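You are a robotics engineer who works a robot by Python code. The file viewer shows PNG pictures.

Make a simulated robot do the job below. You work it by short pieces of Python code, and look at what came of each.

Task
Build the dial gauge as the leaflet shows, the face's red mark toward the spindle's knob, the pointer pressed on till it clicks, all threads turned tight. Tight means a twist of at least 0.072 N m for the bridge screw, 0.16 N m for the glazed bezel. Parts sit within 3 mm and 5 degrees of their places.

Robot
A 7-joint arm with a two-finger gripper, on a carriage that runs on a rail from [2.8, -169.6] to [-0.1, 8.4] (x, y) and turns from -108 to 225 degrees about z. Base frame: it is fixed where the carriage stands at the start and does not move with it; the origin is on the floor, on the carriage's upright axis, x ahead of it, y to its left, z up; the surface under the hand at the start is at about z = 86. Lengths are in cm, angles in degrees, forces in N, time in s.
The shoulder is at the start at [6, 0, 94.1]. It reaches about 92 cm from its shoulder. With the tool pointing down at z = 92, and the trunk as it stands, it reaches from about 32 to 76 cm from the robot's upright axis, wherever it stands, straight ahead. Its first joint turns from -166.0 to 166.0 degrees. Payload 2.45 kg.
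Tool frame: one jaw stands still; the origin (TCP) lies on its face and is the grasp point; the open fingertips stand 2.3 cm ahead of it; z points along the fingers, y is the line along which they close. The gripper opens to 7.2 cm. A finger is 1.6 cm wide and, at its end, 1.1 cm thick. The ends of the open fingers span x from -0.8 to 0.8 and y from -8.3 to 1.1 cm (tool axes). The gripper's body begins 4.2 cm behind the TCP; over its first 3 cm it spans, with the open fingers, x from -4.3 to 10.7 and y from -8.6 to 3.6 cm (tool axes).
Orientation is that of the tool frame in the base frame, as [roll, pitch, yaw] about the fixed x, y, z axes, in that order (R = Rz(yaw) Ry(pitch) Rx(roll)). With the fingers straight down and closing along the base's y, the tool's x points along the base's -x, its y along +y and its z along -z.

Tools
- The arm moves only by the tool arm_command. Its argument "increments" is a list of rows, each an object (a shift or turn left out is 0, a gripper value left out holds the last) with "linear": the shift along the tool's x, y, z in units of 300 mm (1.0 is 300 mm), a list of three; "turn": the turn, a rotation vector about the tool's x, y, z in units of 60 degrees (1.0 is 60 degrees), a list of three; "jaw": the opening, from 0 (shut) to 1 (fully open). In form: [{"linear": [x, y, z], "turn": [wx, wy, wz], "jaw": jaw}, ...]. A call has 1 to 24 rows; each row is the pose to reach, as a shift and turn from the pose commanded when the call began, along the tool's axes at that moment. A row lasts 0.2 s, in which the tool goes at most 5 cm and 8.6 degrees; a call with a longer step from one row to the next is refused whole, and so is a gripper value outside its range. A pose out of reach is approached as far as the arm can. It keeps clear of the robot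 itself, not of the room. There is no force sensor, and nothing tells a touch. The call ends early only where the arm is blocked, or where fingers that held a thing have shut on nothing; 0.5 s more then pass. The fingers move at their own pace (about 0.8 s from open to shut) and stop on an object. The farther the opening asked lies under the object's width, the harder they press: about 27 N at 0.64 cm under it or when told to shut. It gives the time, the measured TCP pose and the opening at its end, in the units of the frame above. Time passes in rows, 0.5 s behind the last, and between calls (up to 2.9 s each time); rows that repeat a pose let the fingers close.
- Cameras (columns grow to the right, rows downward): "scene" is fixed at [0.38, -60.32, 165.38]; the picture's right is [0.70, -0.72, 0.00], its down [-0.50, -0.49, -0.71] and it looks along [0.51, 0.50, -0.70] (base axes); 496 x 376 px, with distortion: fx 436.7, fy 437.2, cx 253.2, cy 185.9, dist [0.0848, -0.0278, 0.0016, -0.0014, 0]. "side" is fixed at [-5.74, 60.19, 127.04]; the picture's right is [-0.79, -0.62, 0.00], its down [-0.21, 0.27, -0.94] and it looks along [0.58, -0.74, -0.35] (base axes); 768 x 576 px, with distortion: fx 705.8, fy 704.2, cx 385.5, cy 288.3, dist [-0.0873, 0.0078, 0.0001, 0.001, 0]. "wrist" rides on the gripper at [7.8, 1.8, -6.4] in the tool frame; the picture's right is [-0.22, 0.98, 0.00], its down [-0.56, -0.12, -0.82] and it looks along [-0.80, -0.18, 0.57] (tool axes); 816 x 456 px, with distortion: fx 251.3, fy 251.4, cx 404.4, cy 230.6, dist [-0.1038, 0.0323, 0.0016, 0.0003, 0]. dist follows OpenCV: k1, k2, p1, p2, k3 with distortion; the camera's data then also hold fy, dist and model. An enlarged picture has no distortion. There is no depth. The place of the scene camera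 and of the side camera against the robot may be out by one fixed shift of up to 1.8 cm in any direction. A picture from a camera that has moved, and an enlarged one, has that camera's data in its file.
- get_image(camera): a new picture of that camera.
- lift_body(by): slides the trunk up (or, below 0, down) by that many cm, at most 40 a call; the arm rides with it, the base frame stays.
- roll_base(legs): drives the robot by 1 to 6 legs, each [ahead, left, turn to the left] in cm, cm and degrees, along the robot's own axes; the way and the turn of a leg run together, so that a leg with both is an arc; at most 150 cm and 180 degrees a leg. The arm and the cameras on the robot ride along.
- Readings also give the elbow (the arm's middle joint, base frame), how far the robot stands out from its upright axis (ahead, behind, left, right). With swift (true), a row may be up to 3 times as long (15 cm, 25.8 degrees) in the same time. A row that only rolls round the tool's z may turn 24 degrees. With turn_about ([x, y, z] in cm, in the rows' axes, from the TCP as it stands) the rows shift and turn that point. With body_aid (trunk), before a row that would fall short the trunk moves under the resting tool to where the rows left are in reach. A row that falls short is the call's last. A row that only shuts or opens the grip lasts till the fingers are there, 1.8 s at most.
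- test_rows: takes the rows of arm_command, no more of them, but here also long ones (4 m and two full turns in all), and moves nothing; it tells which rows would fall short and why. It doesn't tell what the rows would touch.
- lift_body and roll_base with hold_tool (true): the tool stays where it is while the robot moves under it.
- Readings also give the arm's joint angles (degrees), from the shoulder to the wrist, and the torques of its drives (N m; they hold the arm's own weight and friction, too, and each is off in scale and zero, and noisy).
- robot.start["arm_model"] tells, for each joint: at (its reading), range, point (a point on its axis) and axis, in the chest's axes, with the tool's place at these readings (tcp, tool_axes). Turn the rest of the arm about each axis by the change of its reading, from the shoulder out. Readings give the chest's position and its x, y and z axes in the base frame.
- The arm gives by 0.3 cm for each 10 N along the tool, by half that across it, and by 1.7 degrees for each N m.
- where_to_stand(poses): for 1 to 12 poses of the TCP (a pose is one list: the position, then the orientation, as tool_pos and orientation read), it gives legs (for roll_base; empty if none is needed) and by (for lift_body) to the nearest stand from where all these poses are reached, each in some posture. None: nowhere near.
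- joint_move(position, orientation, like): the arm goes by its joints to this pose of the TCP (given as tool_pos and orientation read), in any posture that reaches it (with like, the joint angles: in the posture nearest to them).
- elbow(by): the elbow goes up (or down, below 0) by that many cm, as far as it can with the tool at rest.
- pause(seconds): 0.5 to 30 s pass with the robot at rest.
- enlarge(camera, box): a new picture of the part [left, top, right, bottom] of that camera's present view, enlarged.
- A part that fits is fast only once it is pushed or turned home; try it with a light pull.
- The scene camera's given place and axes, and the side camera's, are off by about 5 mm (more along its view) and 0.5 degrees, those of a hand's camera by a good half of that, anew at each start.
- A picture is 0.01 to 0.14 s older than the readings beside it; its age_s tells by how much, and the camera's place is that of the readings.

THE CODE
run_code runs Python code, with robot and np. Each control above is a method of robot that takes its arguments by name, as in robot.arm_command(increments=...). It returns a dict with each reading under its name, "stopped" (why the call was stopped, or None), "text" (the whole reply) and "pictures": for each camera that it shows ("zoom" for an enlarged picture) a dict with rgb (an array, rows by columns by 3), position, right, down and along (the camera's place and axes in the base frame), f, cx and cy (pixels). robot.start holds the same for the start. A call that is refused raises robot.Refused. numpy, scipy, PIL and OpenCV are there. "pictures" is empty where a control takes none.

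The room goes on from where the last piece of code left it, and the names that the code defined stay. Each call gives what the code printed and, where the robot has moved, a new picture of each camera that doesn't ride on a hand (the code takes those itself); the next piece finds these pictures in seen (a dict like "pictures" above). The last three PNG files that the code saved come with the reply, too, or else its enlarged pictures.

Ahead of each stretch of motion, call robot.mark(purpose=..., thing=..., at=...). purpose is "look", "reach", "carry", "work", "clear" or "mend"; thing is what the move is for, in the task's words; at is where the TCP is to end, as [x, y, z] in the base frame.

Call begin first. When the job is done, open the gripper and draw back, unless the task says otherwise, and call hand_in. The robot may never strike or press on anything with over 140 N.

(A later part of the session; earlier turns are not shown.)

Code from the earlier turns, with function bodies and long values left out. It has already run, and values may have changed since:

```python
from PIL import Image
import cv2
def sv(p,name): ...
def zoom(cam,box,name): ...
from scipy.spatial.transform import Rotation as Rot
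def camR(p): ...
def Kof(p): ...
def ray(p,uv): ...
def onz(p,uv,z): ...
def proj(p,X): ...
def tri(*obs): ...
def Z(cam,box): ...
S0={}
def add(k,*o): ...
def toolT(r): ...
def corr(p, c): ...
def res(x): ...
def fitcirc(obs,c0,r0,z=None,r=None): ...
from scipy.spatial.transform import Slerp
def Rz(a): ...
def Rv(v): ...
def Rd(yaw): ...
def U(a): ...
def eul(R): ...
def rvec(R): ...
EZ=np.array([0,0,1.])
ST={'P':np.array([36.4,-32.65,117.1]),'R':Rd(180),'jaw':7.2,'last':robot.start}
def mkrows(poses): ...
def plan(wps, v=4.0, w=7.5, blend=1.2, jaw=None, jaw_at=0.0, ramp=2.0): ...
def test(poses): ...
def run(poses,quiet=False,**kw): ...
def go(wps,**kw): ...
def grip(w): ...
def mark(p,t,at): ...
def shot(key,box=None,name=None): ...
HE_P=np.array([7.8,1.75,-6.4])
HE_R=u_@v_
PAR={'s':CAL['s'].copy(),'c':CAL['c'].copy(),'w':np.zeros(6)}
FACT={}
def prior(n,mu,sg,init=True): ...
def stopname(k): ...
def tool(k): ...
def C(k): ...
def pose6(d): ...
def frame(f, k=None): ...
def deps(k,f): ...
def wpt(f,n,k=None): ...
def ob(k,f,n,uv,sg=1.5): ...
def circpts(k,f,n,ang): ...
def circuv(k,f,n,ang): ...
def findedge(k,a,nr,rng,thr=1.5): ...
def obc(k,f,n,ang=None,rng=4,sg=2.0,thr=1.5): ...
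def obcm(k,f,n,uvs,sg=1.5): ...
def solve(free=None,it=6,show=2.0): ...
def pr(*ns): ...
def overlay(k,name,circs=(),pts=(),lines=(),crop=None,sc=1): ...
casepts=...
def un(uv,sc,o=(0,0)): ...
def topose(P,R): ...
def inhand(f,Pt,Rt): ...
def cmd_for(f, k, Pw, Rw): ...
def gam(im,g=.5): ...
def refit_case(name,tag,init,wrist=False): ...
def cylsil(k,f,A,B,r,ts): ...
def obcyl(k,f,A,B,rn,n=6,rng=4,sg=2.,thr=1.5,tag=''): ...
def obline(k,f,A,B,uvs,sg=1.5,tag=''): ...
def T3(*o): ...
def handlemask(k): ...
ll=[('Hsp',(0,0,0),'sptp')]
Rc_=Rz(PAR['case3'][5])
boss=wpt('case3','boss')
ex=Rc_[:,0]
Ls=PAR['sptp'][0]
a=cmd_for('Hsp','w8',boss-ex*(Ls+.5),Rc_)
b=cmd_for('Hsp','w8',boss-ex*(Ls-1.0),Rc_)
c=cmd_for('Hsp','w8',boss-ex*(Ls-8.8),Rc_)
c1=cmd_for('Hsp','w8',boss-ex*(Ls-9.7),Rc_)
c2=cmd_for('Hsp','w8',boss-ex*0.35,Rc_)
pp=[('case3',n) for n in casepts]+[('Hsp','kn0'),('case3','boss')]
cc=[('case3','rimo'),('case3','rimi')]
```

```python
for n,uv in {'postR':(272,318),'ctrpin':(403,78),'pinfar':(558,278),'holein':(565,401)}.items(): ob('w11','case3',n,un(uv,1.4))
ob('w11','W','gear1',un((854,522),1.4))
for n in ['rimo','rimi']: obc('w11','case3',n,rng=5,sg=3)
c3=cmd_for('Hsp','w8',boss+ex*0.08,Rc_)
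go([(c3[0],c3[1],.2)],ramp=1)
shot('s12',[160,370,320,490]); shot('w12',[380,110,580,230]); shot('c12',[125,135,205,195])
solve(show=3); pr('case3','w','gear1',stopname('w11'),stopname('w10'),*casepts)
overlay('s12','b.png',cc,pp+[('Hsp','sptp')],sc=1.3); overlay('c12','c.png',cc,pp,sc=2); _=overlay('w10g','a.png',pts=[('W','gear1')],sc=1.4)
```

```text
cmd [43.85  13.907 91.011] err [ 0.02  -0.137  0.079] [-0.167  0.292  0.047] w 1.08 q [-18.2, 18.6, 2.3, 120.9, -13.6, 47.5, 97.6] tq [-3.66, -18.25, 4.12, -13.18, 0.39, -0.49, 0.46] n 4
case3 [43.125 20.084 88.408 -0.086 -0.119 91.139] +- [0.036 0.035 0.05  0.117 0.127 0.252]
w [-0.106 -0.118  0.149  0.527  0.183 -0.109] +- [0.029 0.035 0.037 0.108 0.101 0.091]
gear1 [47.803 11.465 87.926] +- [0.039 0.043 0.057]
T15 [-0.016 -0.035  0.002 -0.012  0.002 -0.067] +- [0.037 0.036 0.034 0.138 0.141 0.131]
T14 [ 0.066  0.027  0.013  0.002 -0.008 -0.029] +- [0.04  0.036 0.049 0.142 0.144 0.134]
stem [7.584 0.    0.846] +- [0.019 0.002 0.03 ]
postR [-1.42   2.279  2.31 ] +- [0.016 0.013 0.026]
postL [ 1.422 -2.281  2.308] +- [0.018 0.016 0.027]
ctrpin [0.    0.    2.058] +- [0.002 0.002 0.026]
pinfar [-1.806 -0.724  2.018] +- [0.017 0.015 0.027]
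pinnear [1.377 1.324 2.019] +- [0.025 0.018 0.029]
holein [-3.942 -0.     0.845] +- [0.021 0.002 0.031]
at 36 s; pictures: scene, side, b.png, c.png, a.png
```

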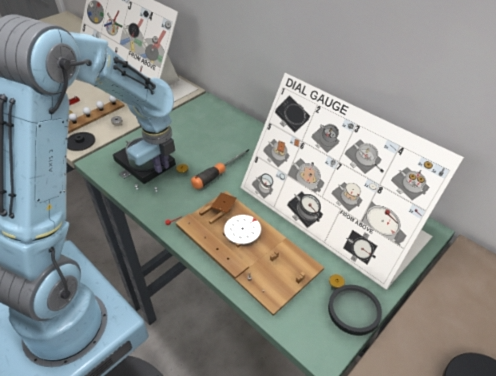

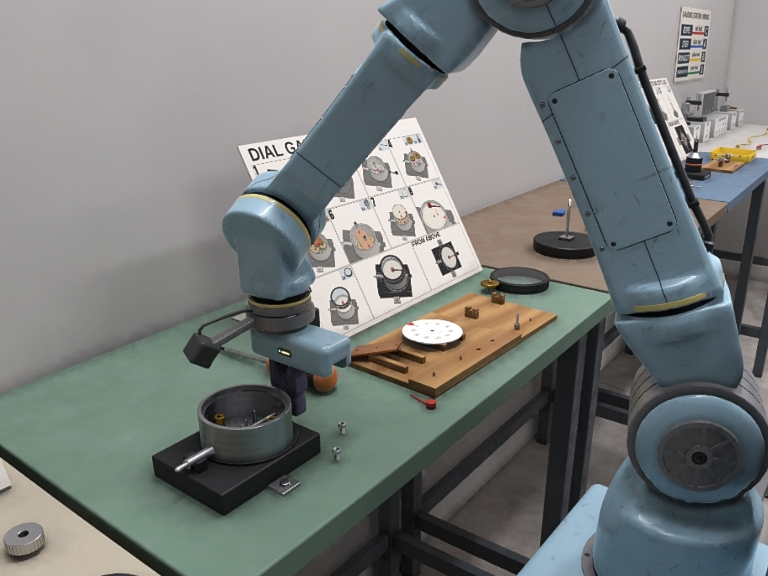

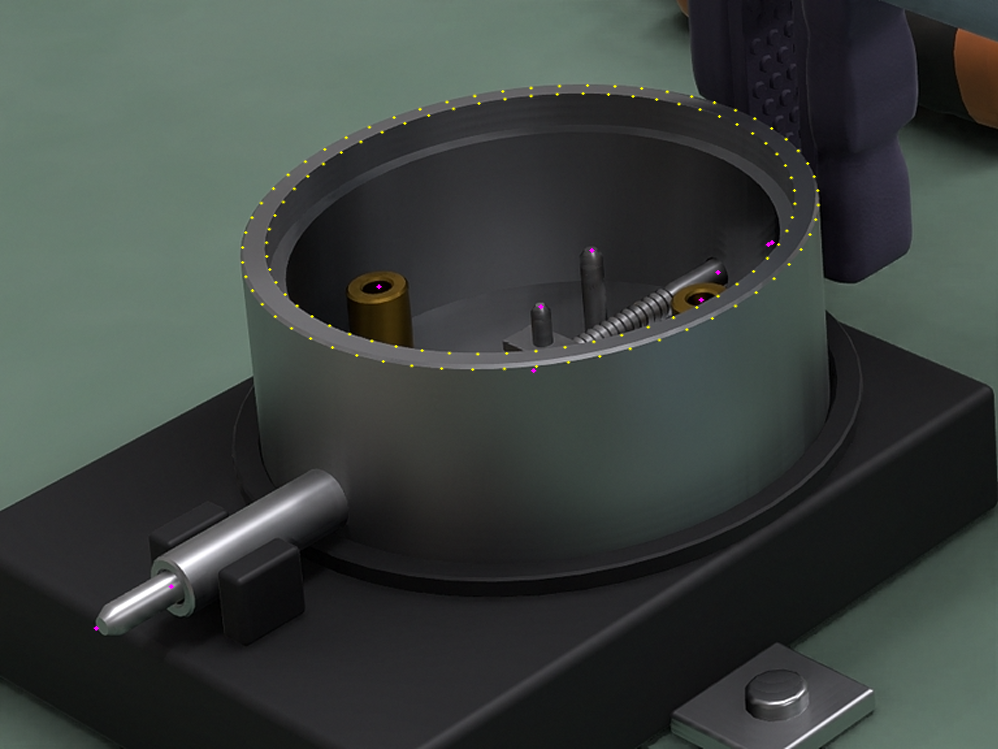

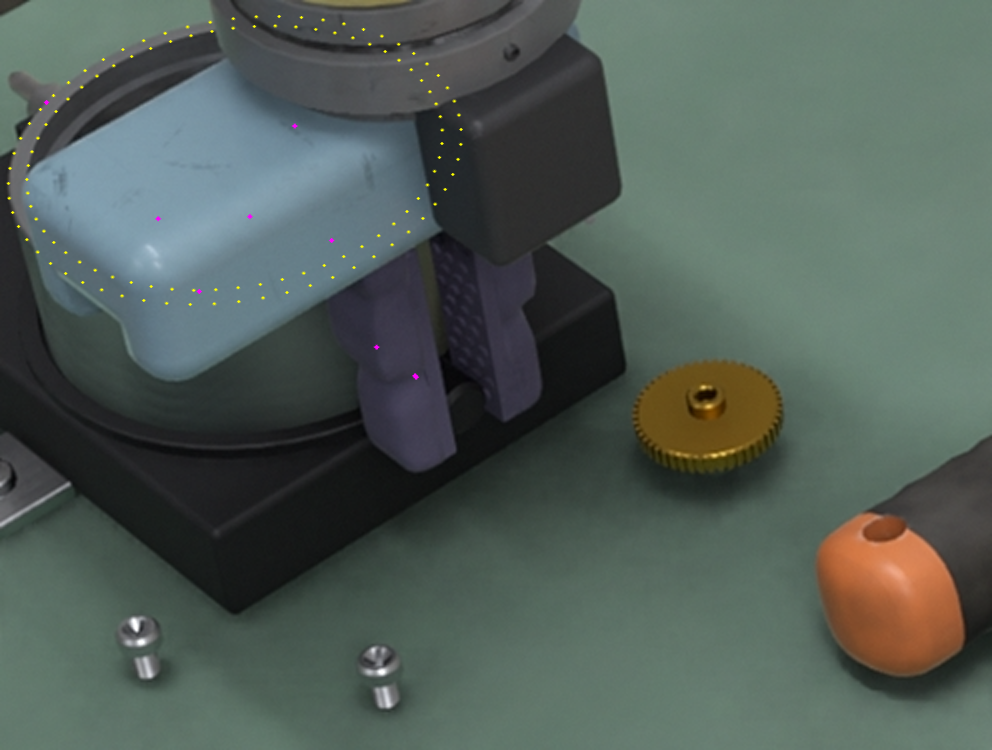

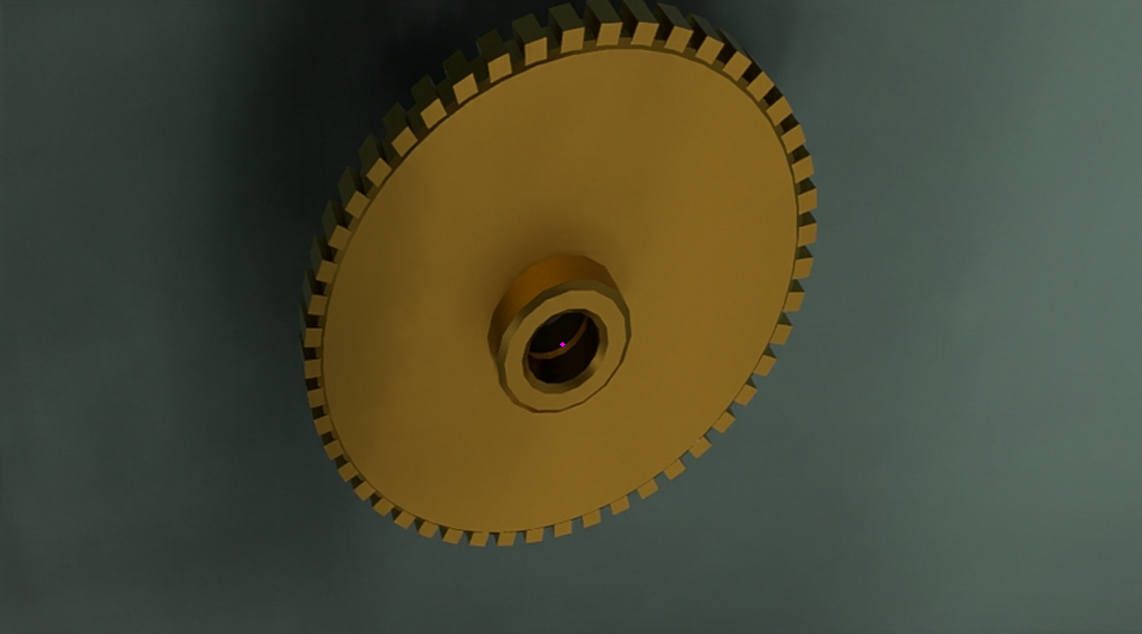

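```python
prior('g1',np.r_[PAR['gear1'],0,0,0],[.3,.3,.3,.2,.2,.01]); prior('g2',np.r_[PAR['gear2'],0,0,0],[.3,.3,.3,.2,.2,.01])
for n,c in {'ghub':(0,0,-.02,.4),'ghole':(0,0,0,.22),'groot':(0,0,-.4,1.43),'gbot':(0,0,-2,.4)}.items(): prior(n,c,[.001,.001,.005 if n in('ghub','ghole') else .15,.1])
FACT['g12']=(['g1','g2','gear1','gear2'],lambda:np.r_[PAR['g1'][:3]-PAR['gear1'],PAR['g2'][:3]-PAR['gear2'],PAR['g1'][2]-PAR['g2'][2]]/.015,False)
obcm('w10g','g1','groot',un([(323,330),(400,155),(620,48),(798,220),(700,430),(490,532),(360,475)],1.4)); obcm('w10g','g1','ghub',un([(498,360),(550,412),(631,330),(580,283)],1.4)); obcm('w10g','g1','ghole',un([(523,355),(555,392),(607,340),(570,310)],1.4))
obcm('w6b','g2','groot',[(398,135),(490,55),(559,100),(465,179)]); obcm('s_drv','g1','gbot',[(299,476)]); obcm('s5sp','g2','gbot',[(427,183)]); obcm('s_drv','g1','groot',[(296,377),(297,437)],2)
solve(show=3); pr('g1','g2','ghub','ghole','groot','gbot')
yv=ST['R'][:,1]
mark('clear','spindle',ST['P']-ex*1.2+EZ*1.5)
P1=ST['P']-ex*.1
run([(P1,ST['R'],1.7),(P1,ST['R'],1.7)],quiet=True)
Pg=PAR['g1'][:3]+yv*.43+EZ*(2.3-.34)
mark('reach','gear',Pg)
go([(P1+yv*.2-ex*.3+EZ*.2,None,.4),(P1+yv*.2-ex*1.5+EZ*1.8,None,1.5),(Pg+yv*.3+EZ*2.6,None,2),(Pg+yv*.3+EZ*1.2,None,1)],ramp=1.2)
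shot('w13',[320,110,470,215]); shot('s13',[240,360,320,420])
cc=[('g1',n) for n in ['ghub','groot']]
_=overlay('w13','a.png',cc,sc=1.4)
```

```text
g1 [47.799 11.444 87.936  0.03   0.011  0.   ] +- [0.038 0.04  0.045 0.195 0.195 0.01 ]
g2 [ 48.532 -37.76   87.935   0.018   0.001  -0.   ] +- [0.052 0.061 0.046 0.198 0.2   0.01 ]
ghub [ 0.    -0.    -0.02   0.388] +- [0.001 0.001 0.005 0.007]
ghole [ 0.    -0.     0.     0.247] +- [0.001 0.001 0.005 0.007]
groot [-0.    -0.    -0.4    1.428] +- [0.001 0.001 0.019 0.009]
gbot [-0.    -0.    -1.932  0.397] +- [0.001 0.001 0.05  0.091]
cmd [48.529 11.458 91.096] err [ 0.121 -0.058 -0.066] [ 0.141 -0.101  0.047] w 1.71 q [-14.0, 22.5, 1.1, 114.1, -13.6, 50.4, 90.9] tq [-1.5, -20.83, 2.09, -10.65, -0.08, -0.03, 0.26] n 8
at 38 s; pictures: scene, side, a.png
```

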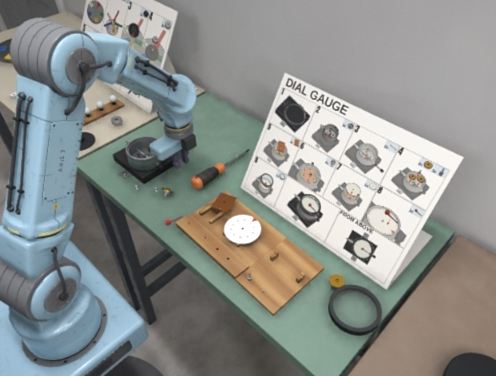

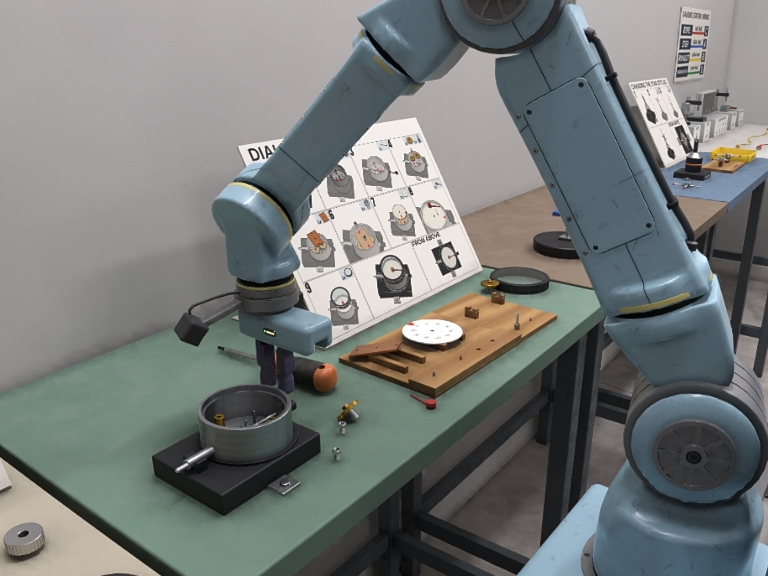

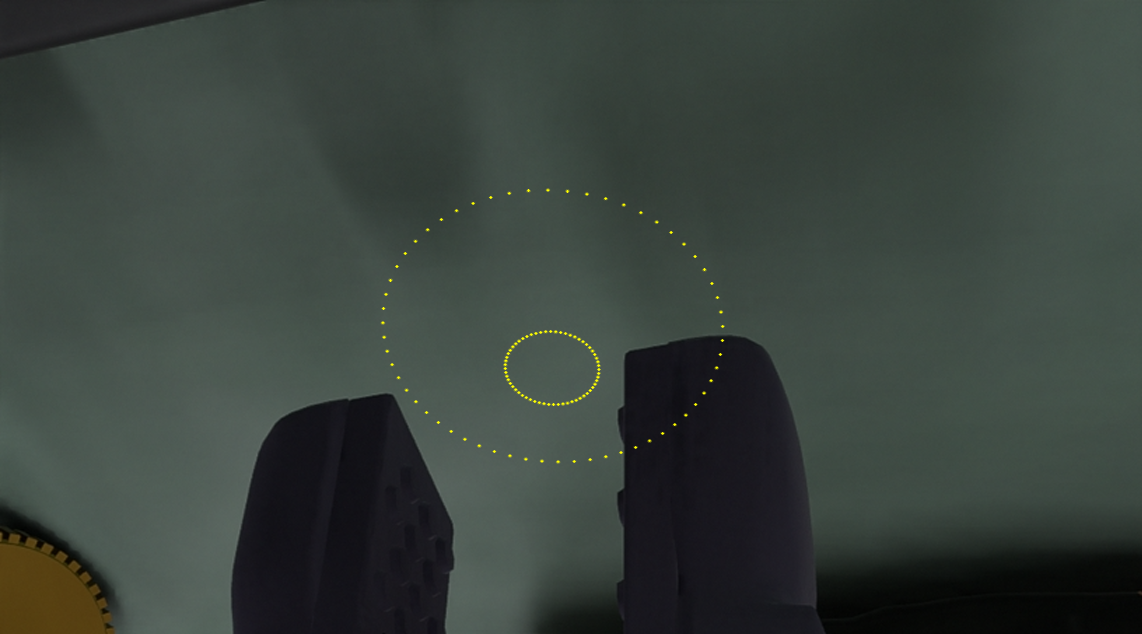

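```python
print(ST['last']['text'])
shot('s13g',[315,390,385,445],'a.png'); shot('s13c',[160,370,320,490]); shot('w13f',[150,80,400,240],'c.png'); shot('c13g',[135,165,195,210])
_=overlay('s13c','b.png',[('case3','rimo')],[('case3','stem'),('case3',(8.87,0,.845))],sc=1.3)
```

```text
clock: 38.0
tool_pos: [48.65, 11.4, 91.03]
orientation: [179.9, -0.2, 91.2]
gripper_width: 1.71
joint angles: [-14.0, 22.5, 1.1, 114.1, -13.6, 50.4, 90.9]
joint torques: [-1.5, -20.83, 2.09, -10.65, -0.08, -0.03, 0.26]
elbow: [24.47, 4.85, 130.11]
joints allow a turn about the tool's z of: [210.0, -300.0]
trunk travel left (down, up): [-42.4, 16.6]
robot x, y, heading: [0.04, 0.05, -0.0]
stands out: [54.5, 22.8, 29.6, 190.8]
chest position: [0.04, 0.0, 94.16]
chest axes: [[1.0, 0.0, -0.0001], [0.0, 1.0, 0.0], [0.0001, 0.0, 1.0]]
at 38 s; pictures: a.png, c.png, b.png
```

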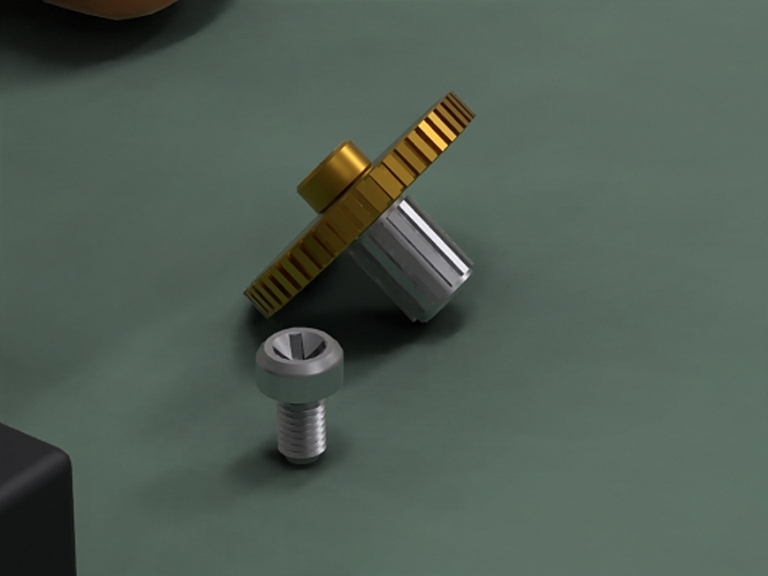

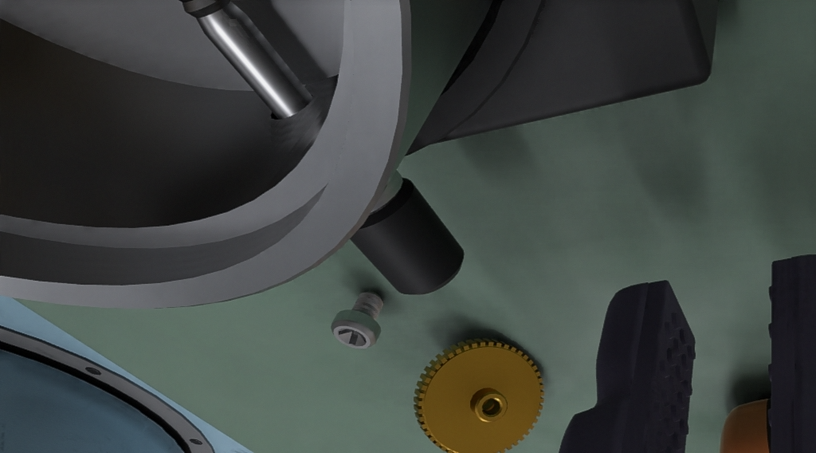

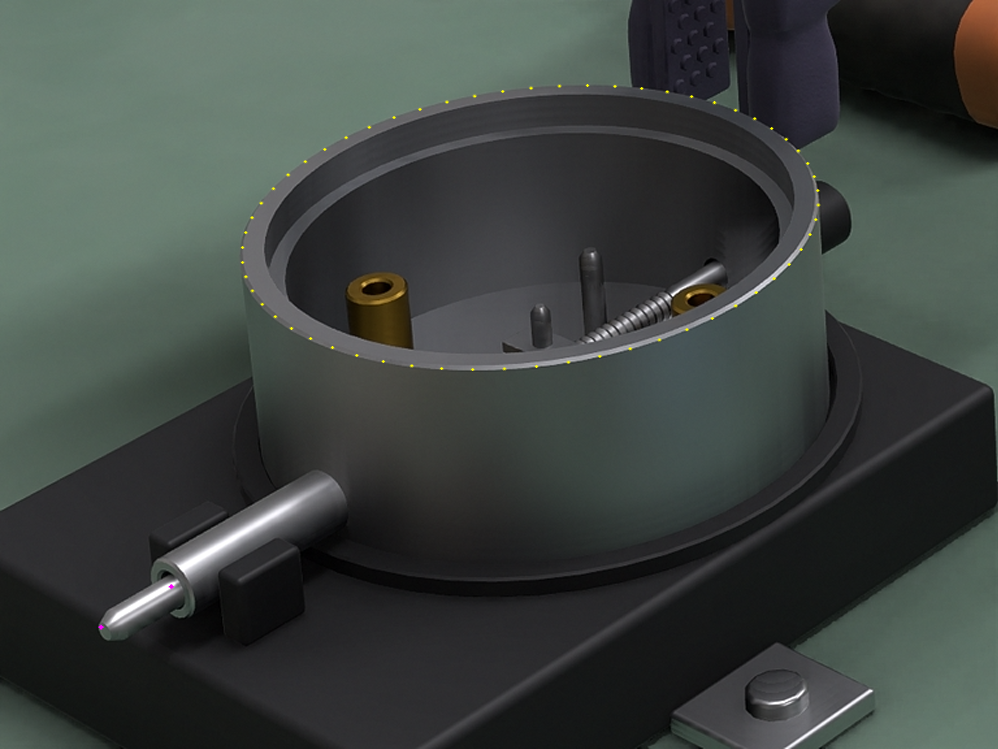

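```python
shot('w13g',[235,175,335,250]); 
print(T3(('s13g',(322,164)),('w13f',(491,406))),T3(('s13g',(447,297)),('c13g',(280,215))))
hub,_=T3(('s13g',(322,164)),('w13f',(491,406)))
v=np.cross(EZ,U(55))*48
prior('g1b',np.r_[hub,v[:2],0],[1,1,1,15,15,.01]); prior('o0',(0,0,0),[.001]*3); prior('gb0',(0,0,-2),[.001,.001,.05])
ob('s13g','g1b','o0',(322,164)); ob('w13f','g1b','o0',(491,406)); ob('s13g','g1b','gb0',(448,298),2)
obcm('w13f','g1b','groot',[(421,405),(480,348),(538,390)])
solve(['g1b'])
for _ in range(2):
    obc('w13g','g1b','groot',rng=3); obc('w13g','g1b','ghole',np.arange(0,360,30),rng=2); solve(['g1b'])
pr('g1b'); print(frame('g1b')[1][:,2])
def boxpts(x,y,z,st=.4):
    g=[np.linspace(a,b,max(2,int(abs(b-a)/st)+1)) for a,b in (x,y,z)]; G=np.stack(np.meshgrid(*g,indexing='ij'),-1).reshape(-1,3)
    m=np.zeros(len(G),bool)
    for i,(a,b) in enumerate((x,y,z)): m|=np.isclose(G[:,i],a)|np.isclose(G[:,i],b)
    return G[m]
def cylpts(r,z0,z1): return np.array([[r*np.cos(a),r*np.sin(a),z] for a in np.linspace(0,6.28,36) for z in np.linspace(z0,z1,8)])
def handpts(w):
    return {'fix':boxpts((-.8,.8),(0,1.2),(-4.2,2.3),.2),'mov':boxpts((-.8,.8),(-w-1.2,-w),(-4.2,2.3),.2),'body':boxpts((-2.1,2.1),(-8.6,2.4),(-7.6,-4.2)),'box':boxpts((-4.3,-2),(-2.2,2.2),(-8.7,-4.7)),'flange':cylpts(3.6,-11.2,-7.6),'wrist':cylpts(4.8,-23,-11.2),'cam':boxpts((-1.5,1.5),(-1.5,1.5),(-2.7,0))@HE_R.T+HE_P}
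im=overlay('s_grip',None)
for n,G in handpts(7.2).items():
    Pt,Rt=tool('s_grip')
    for p in proj(C('s_grip'),Pt+G[::3]@Rt.T): cv2.circle(im,(int(p[0]),int(p[1])),1,(255,255,0),-1)
Image.fromarray(im).save('c.png')
cc=[('g1b',n) for n in ['ghub','groot','gbot']]
overlay('w13g','a.png',cc,sc=1.3); _=overlay('s13g','b.png',cc)
```

```text
(array([40.665,  8.102, 87.56 ]), array([0.011, 0.011])) (array([40.053,  7.579, 86.451]), array([0.699, 0.699]))
big ('ci', 'w13f', 'g1b', 'groot') [ 0.354 -0.827 -2.919]
big ('ci', 'w13f', 'g1b', 'groot') [ 0.294 -0.594 -2.868]
big ('ci', 'w13f', 'g1b', 'groot') [ 0.379 -0.555 -2.882]
g1b [ 40.643   8.119  87.601 -17.661  40.86    0.   ] +- [0.01  0.01  0.01  0.66  0.817 0.01 ]
[0.644 0.278 0.713]
at 38 s; pictures: c.png, a.png, b.png
```

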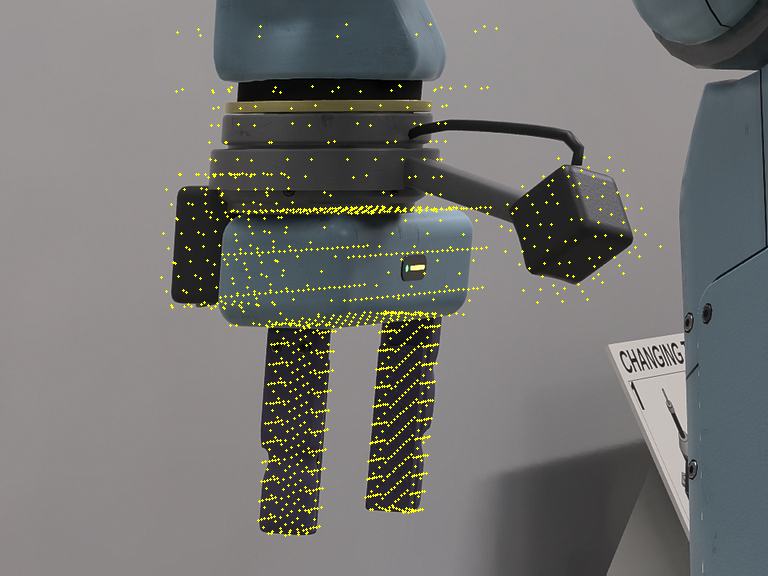

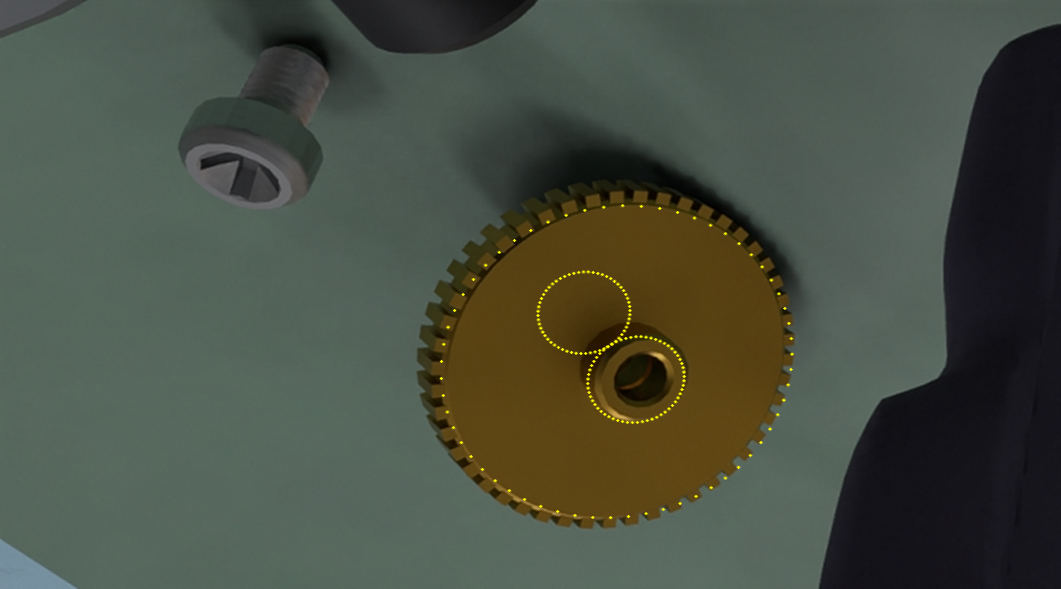

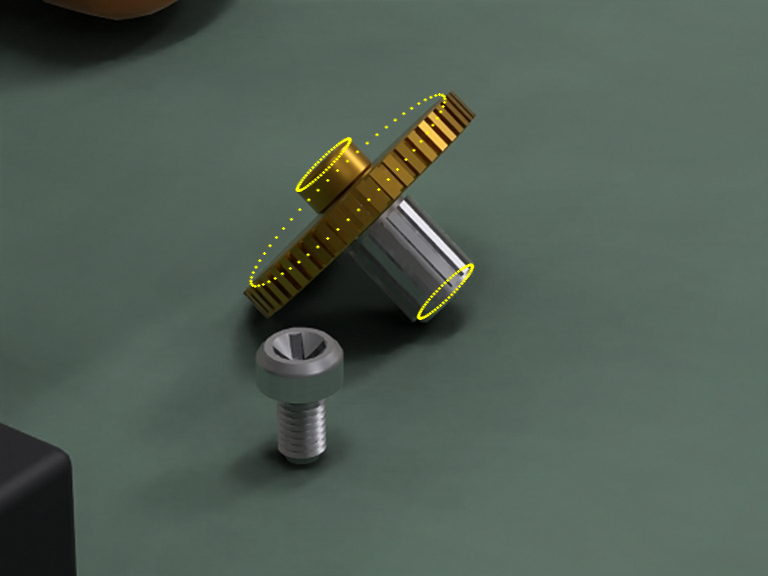

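```python
FACT.pop(('ci','w13f','g1b','groot'))
obcm('w13g','g1b','groot',un([(446,385),(475,282),(550,222),(640,206),(730,239),(783,335),(745,455),(600,516),(490,480)],1.3)); obcm('w13g','g1b','ghole',un([(610,380),(640,406),(672,377),(642,348)],1.3))
solve(['g1b'],it=10); obc('w13g','g1b','groot',rng=2); solve(['g1b']); pr('g1b'); Pg1,Rg1=frame('g1b'); ag=Rg1[:,2]; print(ag,np.degrees(np.arccos(ag[2])),np.degrees(np.arctan2(ag[1],ag[0])))
_=overlay('w13g','a.png',cc,sc=1.3); _=overlay('c13g','b.png',cc,sc=2)
shot('s13d',[205,330,350,405],'c.png')
TAB=85.93
def d_cyl(X,c,r,ztop):
    a=np.linalg.norm(X[:,:2]-c[:2],axis=1)-r; b=X[:,2]-ztop; return np.where((a>0)&(b>0),np.hypot(a,b),np.maximum(a,b))
def d_seg(X,A,B,r):
    A=np.array(A,float);B=np.array(B,float);t=np.clip((X-A)@(B-A)/((B-A)@(B-A)),0,1); return np.linalg.norm(X-A-t[:,None]*(B-A),axis=1)-r
def d_box(X,lo,hi):
    q=np.maximum(np.array(lo)-X,X-np.array(hi)); return np.linalg.norm(np.maximum(q,0),axis=1)+np.minimum(q.max(1),0)
def d_leaf(X):
    o=np.array([54.4,-3.6,86.5]); u=np.array([.5,0,.866]); n=np.array([-.866,0,.5]); Y=np.c_[(X-o)@u,X[:,1],(X-o)@n]; return d_box(Y,[-.5,-46,-8],[30.5,-3.3,0])
OBST={'table':lambda X:d_box(X,[30,-140,60],[82,120,TAB]),'case':lambda X:d_cyl(X,PAR['case3'],4.6,92.15),'nest':lambda X:d_box(X,[37.9,14.8,80],[48.4,28.1,88.65]),
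'knob':lambda X:d_seg(X,[43.25,13.6,89.25],[43,29,89.25],.65),'drv':lambda X:np.minimum(d_seg(X,[47.2,4.3,87.6],[55,4.8,87.1],1.7),d_seg(X,[55,4.8,87.1],[66,5.5,86.5],.4)),
'screw1':lambda X:d_cyl(X,PAR['screw1'],.5,87.25),'screw2':lambda X:d_cyl(X,PAR['screw2'],.5,87.25),'tray':lambda X:d_box(X,[34.3,-33.7,80],[50.7,-2,87.35]),'bridge':lambda X:d_box(X,[43.3,-8.9,80],[50.7,-2.2,88.9]),'leaflet':d_leaf}
def clear(P,R,w,skip=(),n=3):
    out=[]
    for a,G in handpts(w).items():
        X=P+G@R.T
        for b,f in OBST.items():
            if b not in skip: out.append((round(float(f(X).min()),2),a,b))
    return sorted(out)[:n]
def clearpath(ps,w,skip=()):
    return min((clear(P,R,w,skip,1)[0],i) for i,(P,R,_) in enumerate(ps))
for yaw in range(60,300,15):
    R=Rg1@Rd(yaw); P=Pg1+R@np.array([0,.42,-1.96]); print(yaw,clear(P,R,1.4,n=5))
```

```text
big ('ci', 'w13g', 'g1b', 'ghole') [ 0.694 -0.272  0.469  2.111]
g1b [ 40.666   8.095  87.578 -14.085  44.649  -0.   ] +- [0.009 0.01  0.01  0.708 0.878 0.01 ]
[0.695 0.219 0.684] 46.81800595968674 17.507810934540277
60 [(-0.16, 'cam', 'table'), (0.19, 'fix', 'table'), (0.31, 'cam', 'nest'), (0.82, 'mov', 'screw2'), (1.47, 'mov', 'table')]
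75 [(-0.69, 'cam', 'nest'), (0.11, 'fix', 'table'), (0.14, 'cam', 'case'), (0.84, 'cam', 'table'), (1.22, 'mov', 'screw2')]
90 [(-1.71, 'cam', 'case'), (-0.67, 'cam', 'nest'), (0.11, 'fix', 'table'), (1.56, 'mov', 'screw2'), (1.71, 'cam', 'knob')]
105 [(-1.93, 'cam', 'case'), (0.21, 'fix', 'table'), (0.76, 'cam', 'nest'), (1.39, 'cam', 'knob'), (1.49, 'box', 'drv')]
120 [(-1.1, 'cam', 'case'), (0.14, 'fix', 'table'), (1.42, 'cam', 'knob'), (1.49, 'box', 'drv'), (1.81, 'fix', 'screw2')]
135 [(0.1, 'fix', 'table'), (0.63, 'cam', 'case'), (1.63, 'fix', 'screw2'), (1.75, 'body', 'knob'), (1.78, 'mov', 'table')]
150 [(0.15, 'fix', 'table'), (1.29, 'fix', 'screw2'), (1.55, 'mov', 'table'), (1.79, 'body', 'knob'), (1.9, 'box', 'drv')]
165 [(0.29, 'fix', 'table'), (1.0, 'fix', 'screw2'), (1.31, 'mov', 'table'), (1.69, 'box', 'drv'), (2.07, 'body', 'knob')]
180 [(0.5, 'fix', 'table'), (0.89, 'fix', 'screw2'), (1.07, 'mov', 'table'), (1.96, 'box', 'drv'), (2.08, 'body', 'drv')]
195 [(0.78, 'fix', 'table'), (0.86, 'mov', 'table'), (1.01, 'fix', 'screw2'), (1.19, 'body', 'drv'), (2.0, 'body', 'knob')]
210 [(0.05, 'body', 'drv'), (0.5, 'mov', 'table'), (0.91, 'fix', 'table'), (1.04, 'fix', 'screw2'), (1.44, 'box', 'nest')]
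225 [(-1.39, 'body', 'drv'), (0.16, 'mov', 'table'), (0.9, 'fix', 'screw2'), (1.04, 'fix', 'table'), (1.7, 'box', 'nest')]
240 [(-1.21, 'body', 'drv'), (-0.09, 'mov', 'table'), (0.71, 'body', 'table'), (0.94, 'fix', 'screw2'), (1.19, 'fix', 'table')]
255 [(-1.39, 'body', 'drv'), (-0.24, 'mov', 'table'), (0.01, 'body', 'table'), (1.13, 'box', 'case'), (1.22, 'fix', 'screw2')]
270 [(-0.29, 'body', 'table'), (-0.28, 'mov', 'table'), (0.54, 'body', 'drv'), (1.53, 'fix', 'table'), (1.56, 'fix', 'screw2')]
285 [(-0.2, 'mov', 'table'), (-0.16, 'body', 'table'), (1.7, 'fix', 'table'), (1.77, 'fix', 'screw2'), (1.83, 'box', 'case')]
at 38 s; pictures: a.png, b.png, c.png
```

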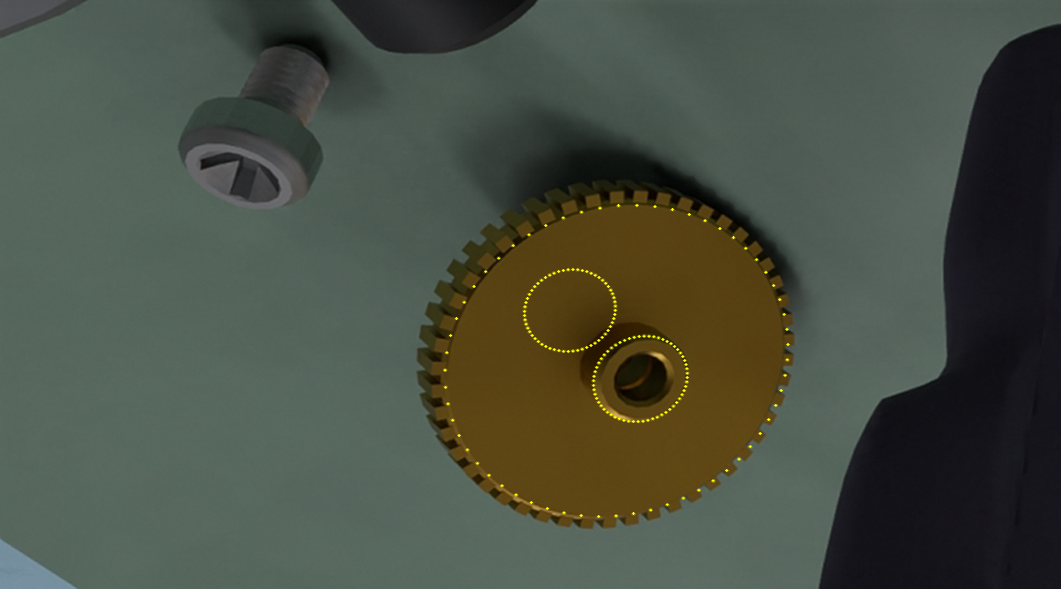

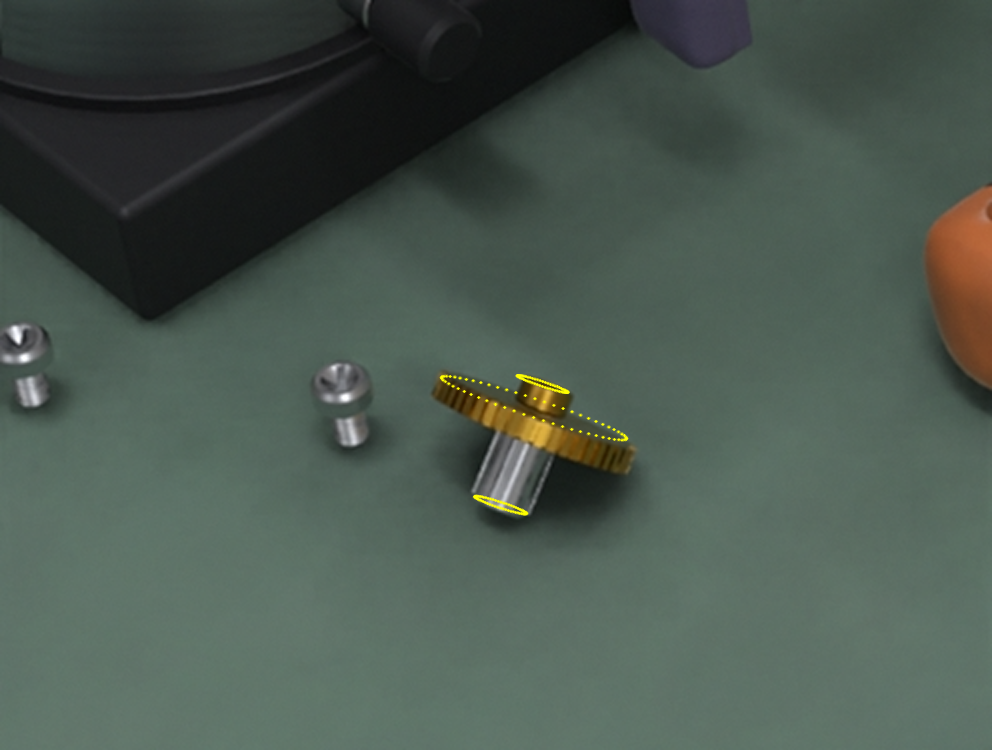

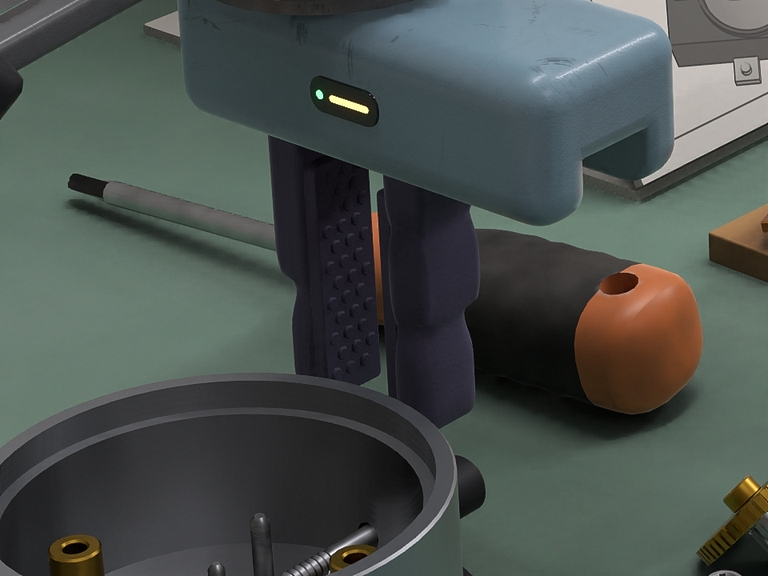

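```python
Rg=Rg1@Rd(190); Pg=Pg1+Rg@np.array([0,.42,-1.96])
Ppre=Pg+Rg@np.array([0,.28,-1.4])
mid=Slerp([0,1],Rot.from_matrix([ST['R'],Rg]))(.3).as_matrix()
ps=plan([(np.array([47.2,10.5,94.2]),mid,2),(Ppre+ag*1.8,Rg,2),(Ppre,Rg,1)],w=8.3,jaw=1.4,ramp=1.5)
print(len(ps),clearpath(ps,1.6),test(ps))
mark('mend','gear',Pg)
run(ps)
shot('w14',[335,110,445,200]); shot('s14',[305,380,385,440])
cc=[('g1b',n) for n in ['ghub','groot']]
overlay('w14','a.png',cc,sc=1.3); _=overlay('s14','b.png',cc,[('T','fixA'),('T','fixB')])
```

```text
17 ((1.61, 'fix', 'table'), 16) every row is in reach
cmd [42.854  9.513 89.811] err [0.126 0.087 0.029] [-0.04  -0.102  0.046] w 1.33 q [2.5, 39.2, 25.5, 102.5, -45.1, 108.0, -15.0] tq [-1.52, -25.26, 5.65, -9.33, 0.04, 0.74, 0.44] n 17
at 42 s; pictures: scene, side, a.png, b.png
```

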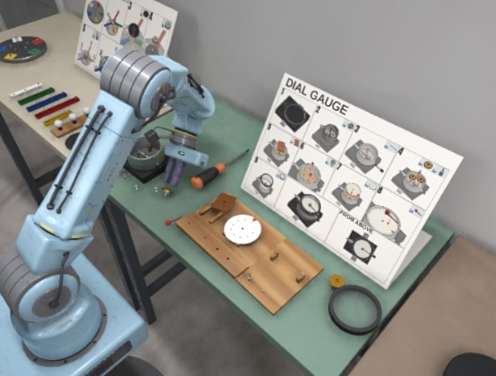

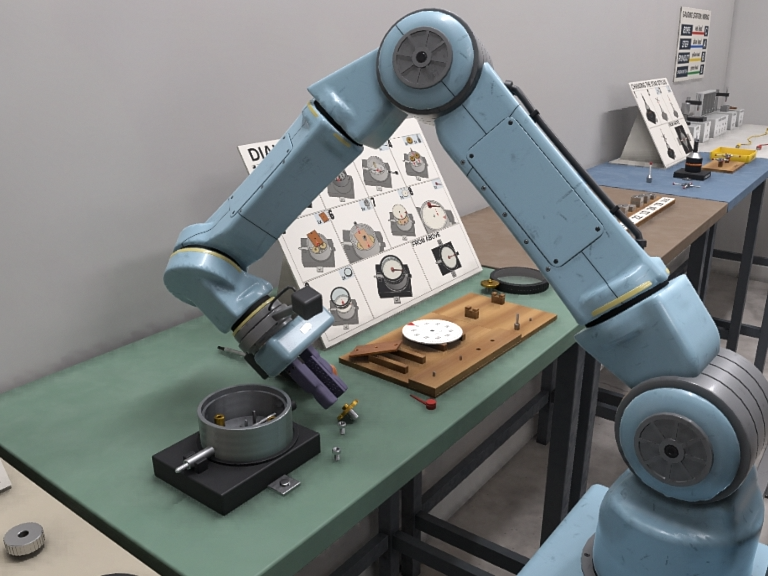

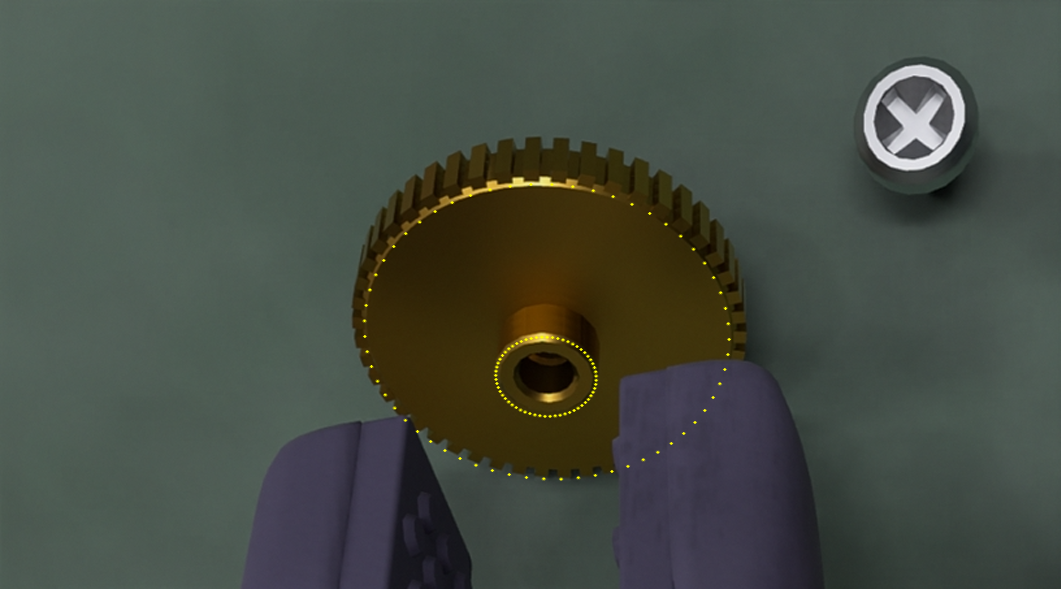

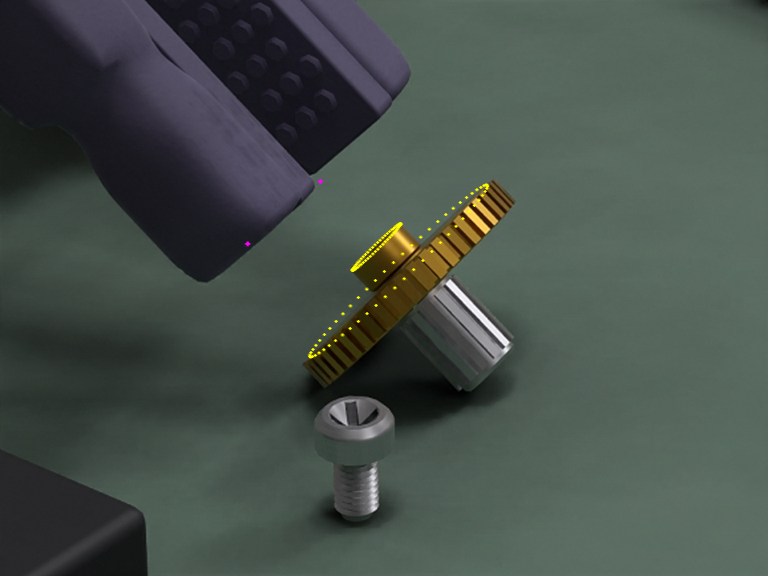

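```python
prior('scrtop2',np.r_[PAR['screw2'],.38],[1,1,1,.1]); FACT['sc2']=(['scrtop2','screw2'],lambda:(PAR['scrtop2'][:3]-PAR['screw2'])/.005,False)
ob('w14','W','screw2',un((914,117),1.3)); ob('s14','W','screw2',(353,412)); ob('s13g','W','screw2',(298,346)); ob('w13g','W','screw2',un((238,175),1.3))
ob('s14','T','fixA',(315,186),2); ob('w14','T','fixA',un((620,378),1.3),2)
prior('m14A',(0.8,-1.4,2.3),[.04,.08,.04]); ob('s14','T','m14A',(391,105),2); ob('w14','T','m14A',un((409,416),1.3),2)
obcm('w14','g1b','ghub',un([(496,375),(597,378),(548,415),(546,338)],1.3)); obcm('w14','g1b','groot',un([(365,320),(550,183),(730,325),(560,470),(450,440)],1.3))
solve(show=3); pr('g1b',stopname('w14'),'fixA','screw2','w'); 
def cmd_at(k,P,R):
    d=PAR[stopname(k)]; return P-d[:3],Rv(d[3:]).T@R
Pg1,Rg1=frame('g1b'); Rg=Rg1@Rd(190); Pg=Pg1+Rg@np.array([0,.42,-1.965]); Pg,Rg=cmd_at('w14',Pg,Rg)
go([(Pg+Rg@np.array([0,.2,-.25]),Rg,.5),(Pg,Rg,.2)],ramp=1)
shot('w15',[335,110,445,200]); shot('s15',[305,380,385,440])
overlay('w15','a.png',cc,sc=1.3); _=overlay('s15','b.png',cc,[('T','fixA'),('T','fixB')])
```

```text
big ('pt', 's14', 'T', 'm14A') [-7.057  4.01 ]
g1b [ 40.694   8.065  87.546 -13.454  46.203   0.   ] +- [0.032 0.035 0.04  0.75  0.643 0.01 ]
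T19 [ 0.053 -0.026 -0.038 -0.023 -0.043 -0.011] +- [0.035 0.036 0.041 0.149 0.147 0.143]
fixA [0.762 0.042 2.315] +- [0.026 0.02  0.029]
screw2 [38.744 10.672 87.246] +- [0.033 0.034 0.039]
w [-0.114 -0.129  0.148  0.517  0.183 -0.131] +- [0.027 0.03  0.035 0.102 0.099 0.087]
cmd [41.958  8.91  88.862] err [0.062 0.12  0.068] [ 0.041  0.02  -0.03 ] w 1.33 q [3.2, 39.7, 25.4, 104.5, -43.8, 106.4, -14.8] tq [-0.72, -24.99, 5.66, -8.15, 0.1, 0.57, 0.34] n 5
at 43 s; pictures: scene, side, a.png, b.png
```

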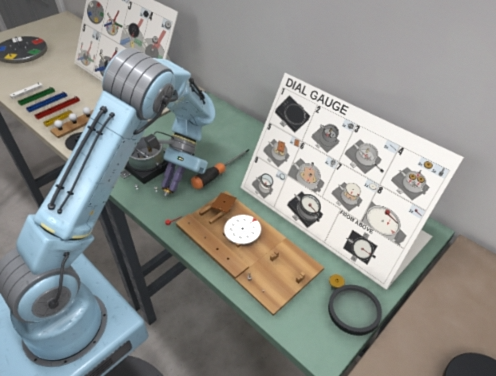

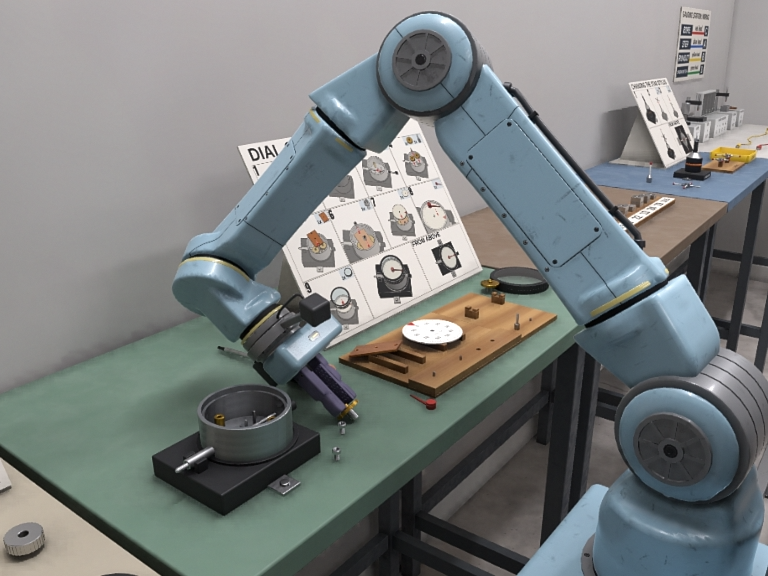

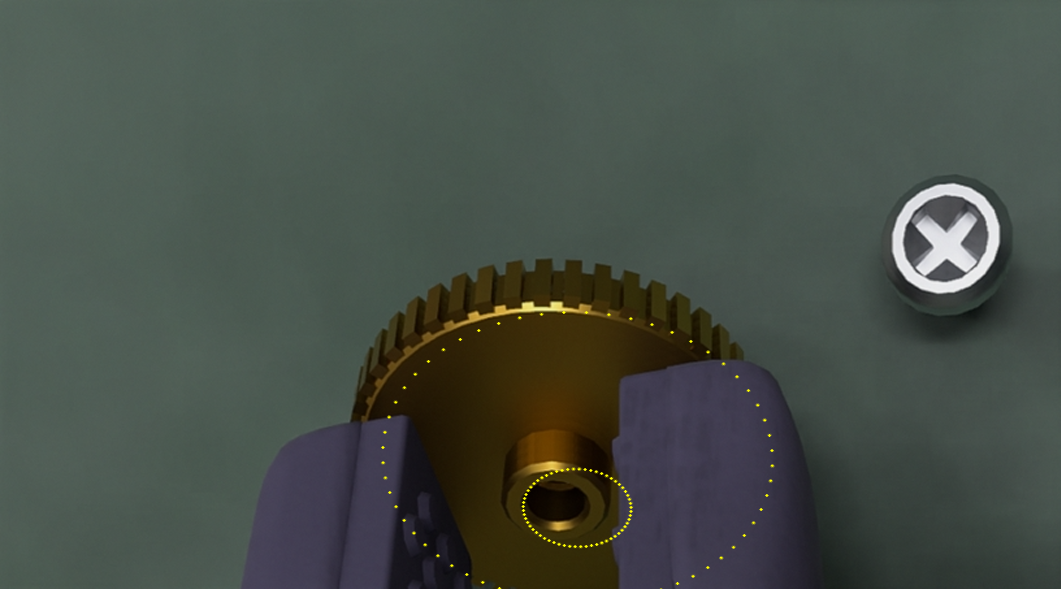

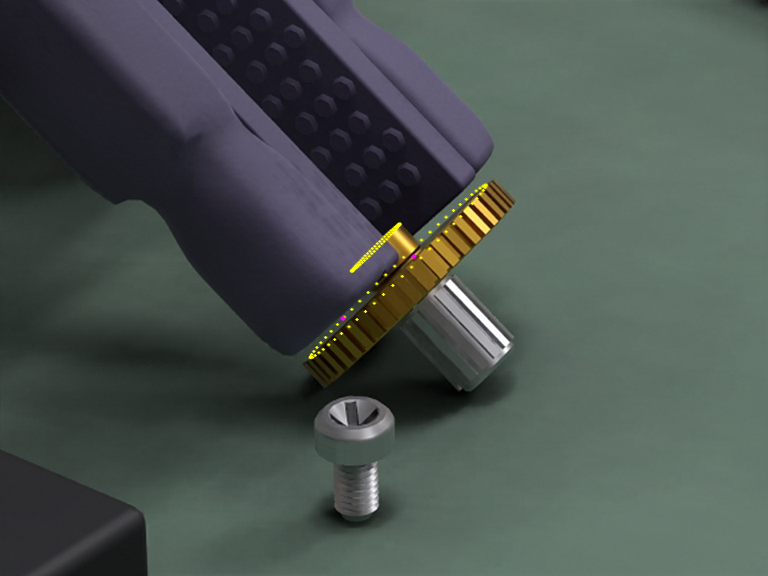

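```python
p=Z('wrist',[335,110,445,200]); print(np.abs(p['rgb'].astype(float)-S0['w15']['rgb']).mean(), cv2.phaseCorrelate(p['rgb'][:250,600:].mean(2),S0['w15']['rgb'][:250,600:].mean(2)))
FACT.pop(('pt','s14','T','fixA'))
ob('w15','W','screw2',un((945,238),1.3)); ob('s15','T','m14A',(475,178),2)
obcm('w15','g1b','ghub',un([(503,498),(610,500),(556,463)],1.3)); obcm('w15','g1b','groot',un([(550,311),(420,358),(680,345)],1.3))
solve(show=2.5); pr('g1b',stopname('w14'),stopname('w15'),'fixA','m14A','screw2','w'); print(inhand('g1b',*tool('w15')))
overlay('w15','a.png',cc,sc=1.3); _=overlay('s14','b.png',cc,[('T','fixA'),('T','fixB'),('T','m14A'),('T',(-.8,-1.45,2.3)),('T',(.8,1.1,2.3)),('T',(-.8,1.1,2.3))])
```

```text
1.9223856209150327 ((0.004915864090904165, 0.014944429095194778), 0.9388922711412874)
big ('ci', 's1n', 'nest', 'nrob') [-0.411  2.535]
big ('pt', 's14', 'T', 'm14A') [-7.856  0.387]
big ('ci', 'w14', 'g1b', 'ghub') [ 0.347  0.023  2.098 -2.508]
big ('pt', 's15', 'T', 'm14A') [-6.358  2.166]
big ('ci', 'w15', 'g1b', 'groot') [-0.584 -3.583  0.189]
g1b [ 40.702   8.018  87.505 -13.453  46.315  -0.   ] +- [0.029 0.032 0.038 0.744 0.577 0.01 ]
T19 [ 0.076 -0.06  -0.001 -0.018 -0.043  0.004] +- [0.032 0.033 0.039 0.149 0.148 0.142]
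T20 [ 0.033  0.117  0.052  0.005 -0.01  -0.056] +- [0.032 0.033 0.048 0.149 0.149 0.145]
fixA [0.772 0.039 2.307] +- [0.028 0.021 0.03 ]
m14A [ 0.803 -1.457  2.261] +- [0.028 0.032 0.031]
screw2 [38.745 10.633 87.206] +- [0.03  0.031 0.037]
w [-0.11  -0.133  0.158  0.506  0.206 -0.132] +- [0.027 0.029 0.034 0.102 0.098 0.087]
[ -0.102  -0.603   2.072   0.039  -0.08  170.016]
at 43 s; pictures: a.png, b.png
```

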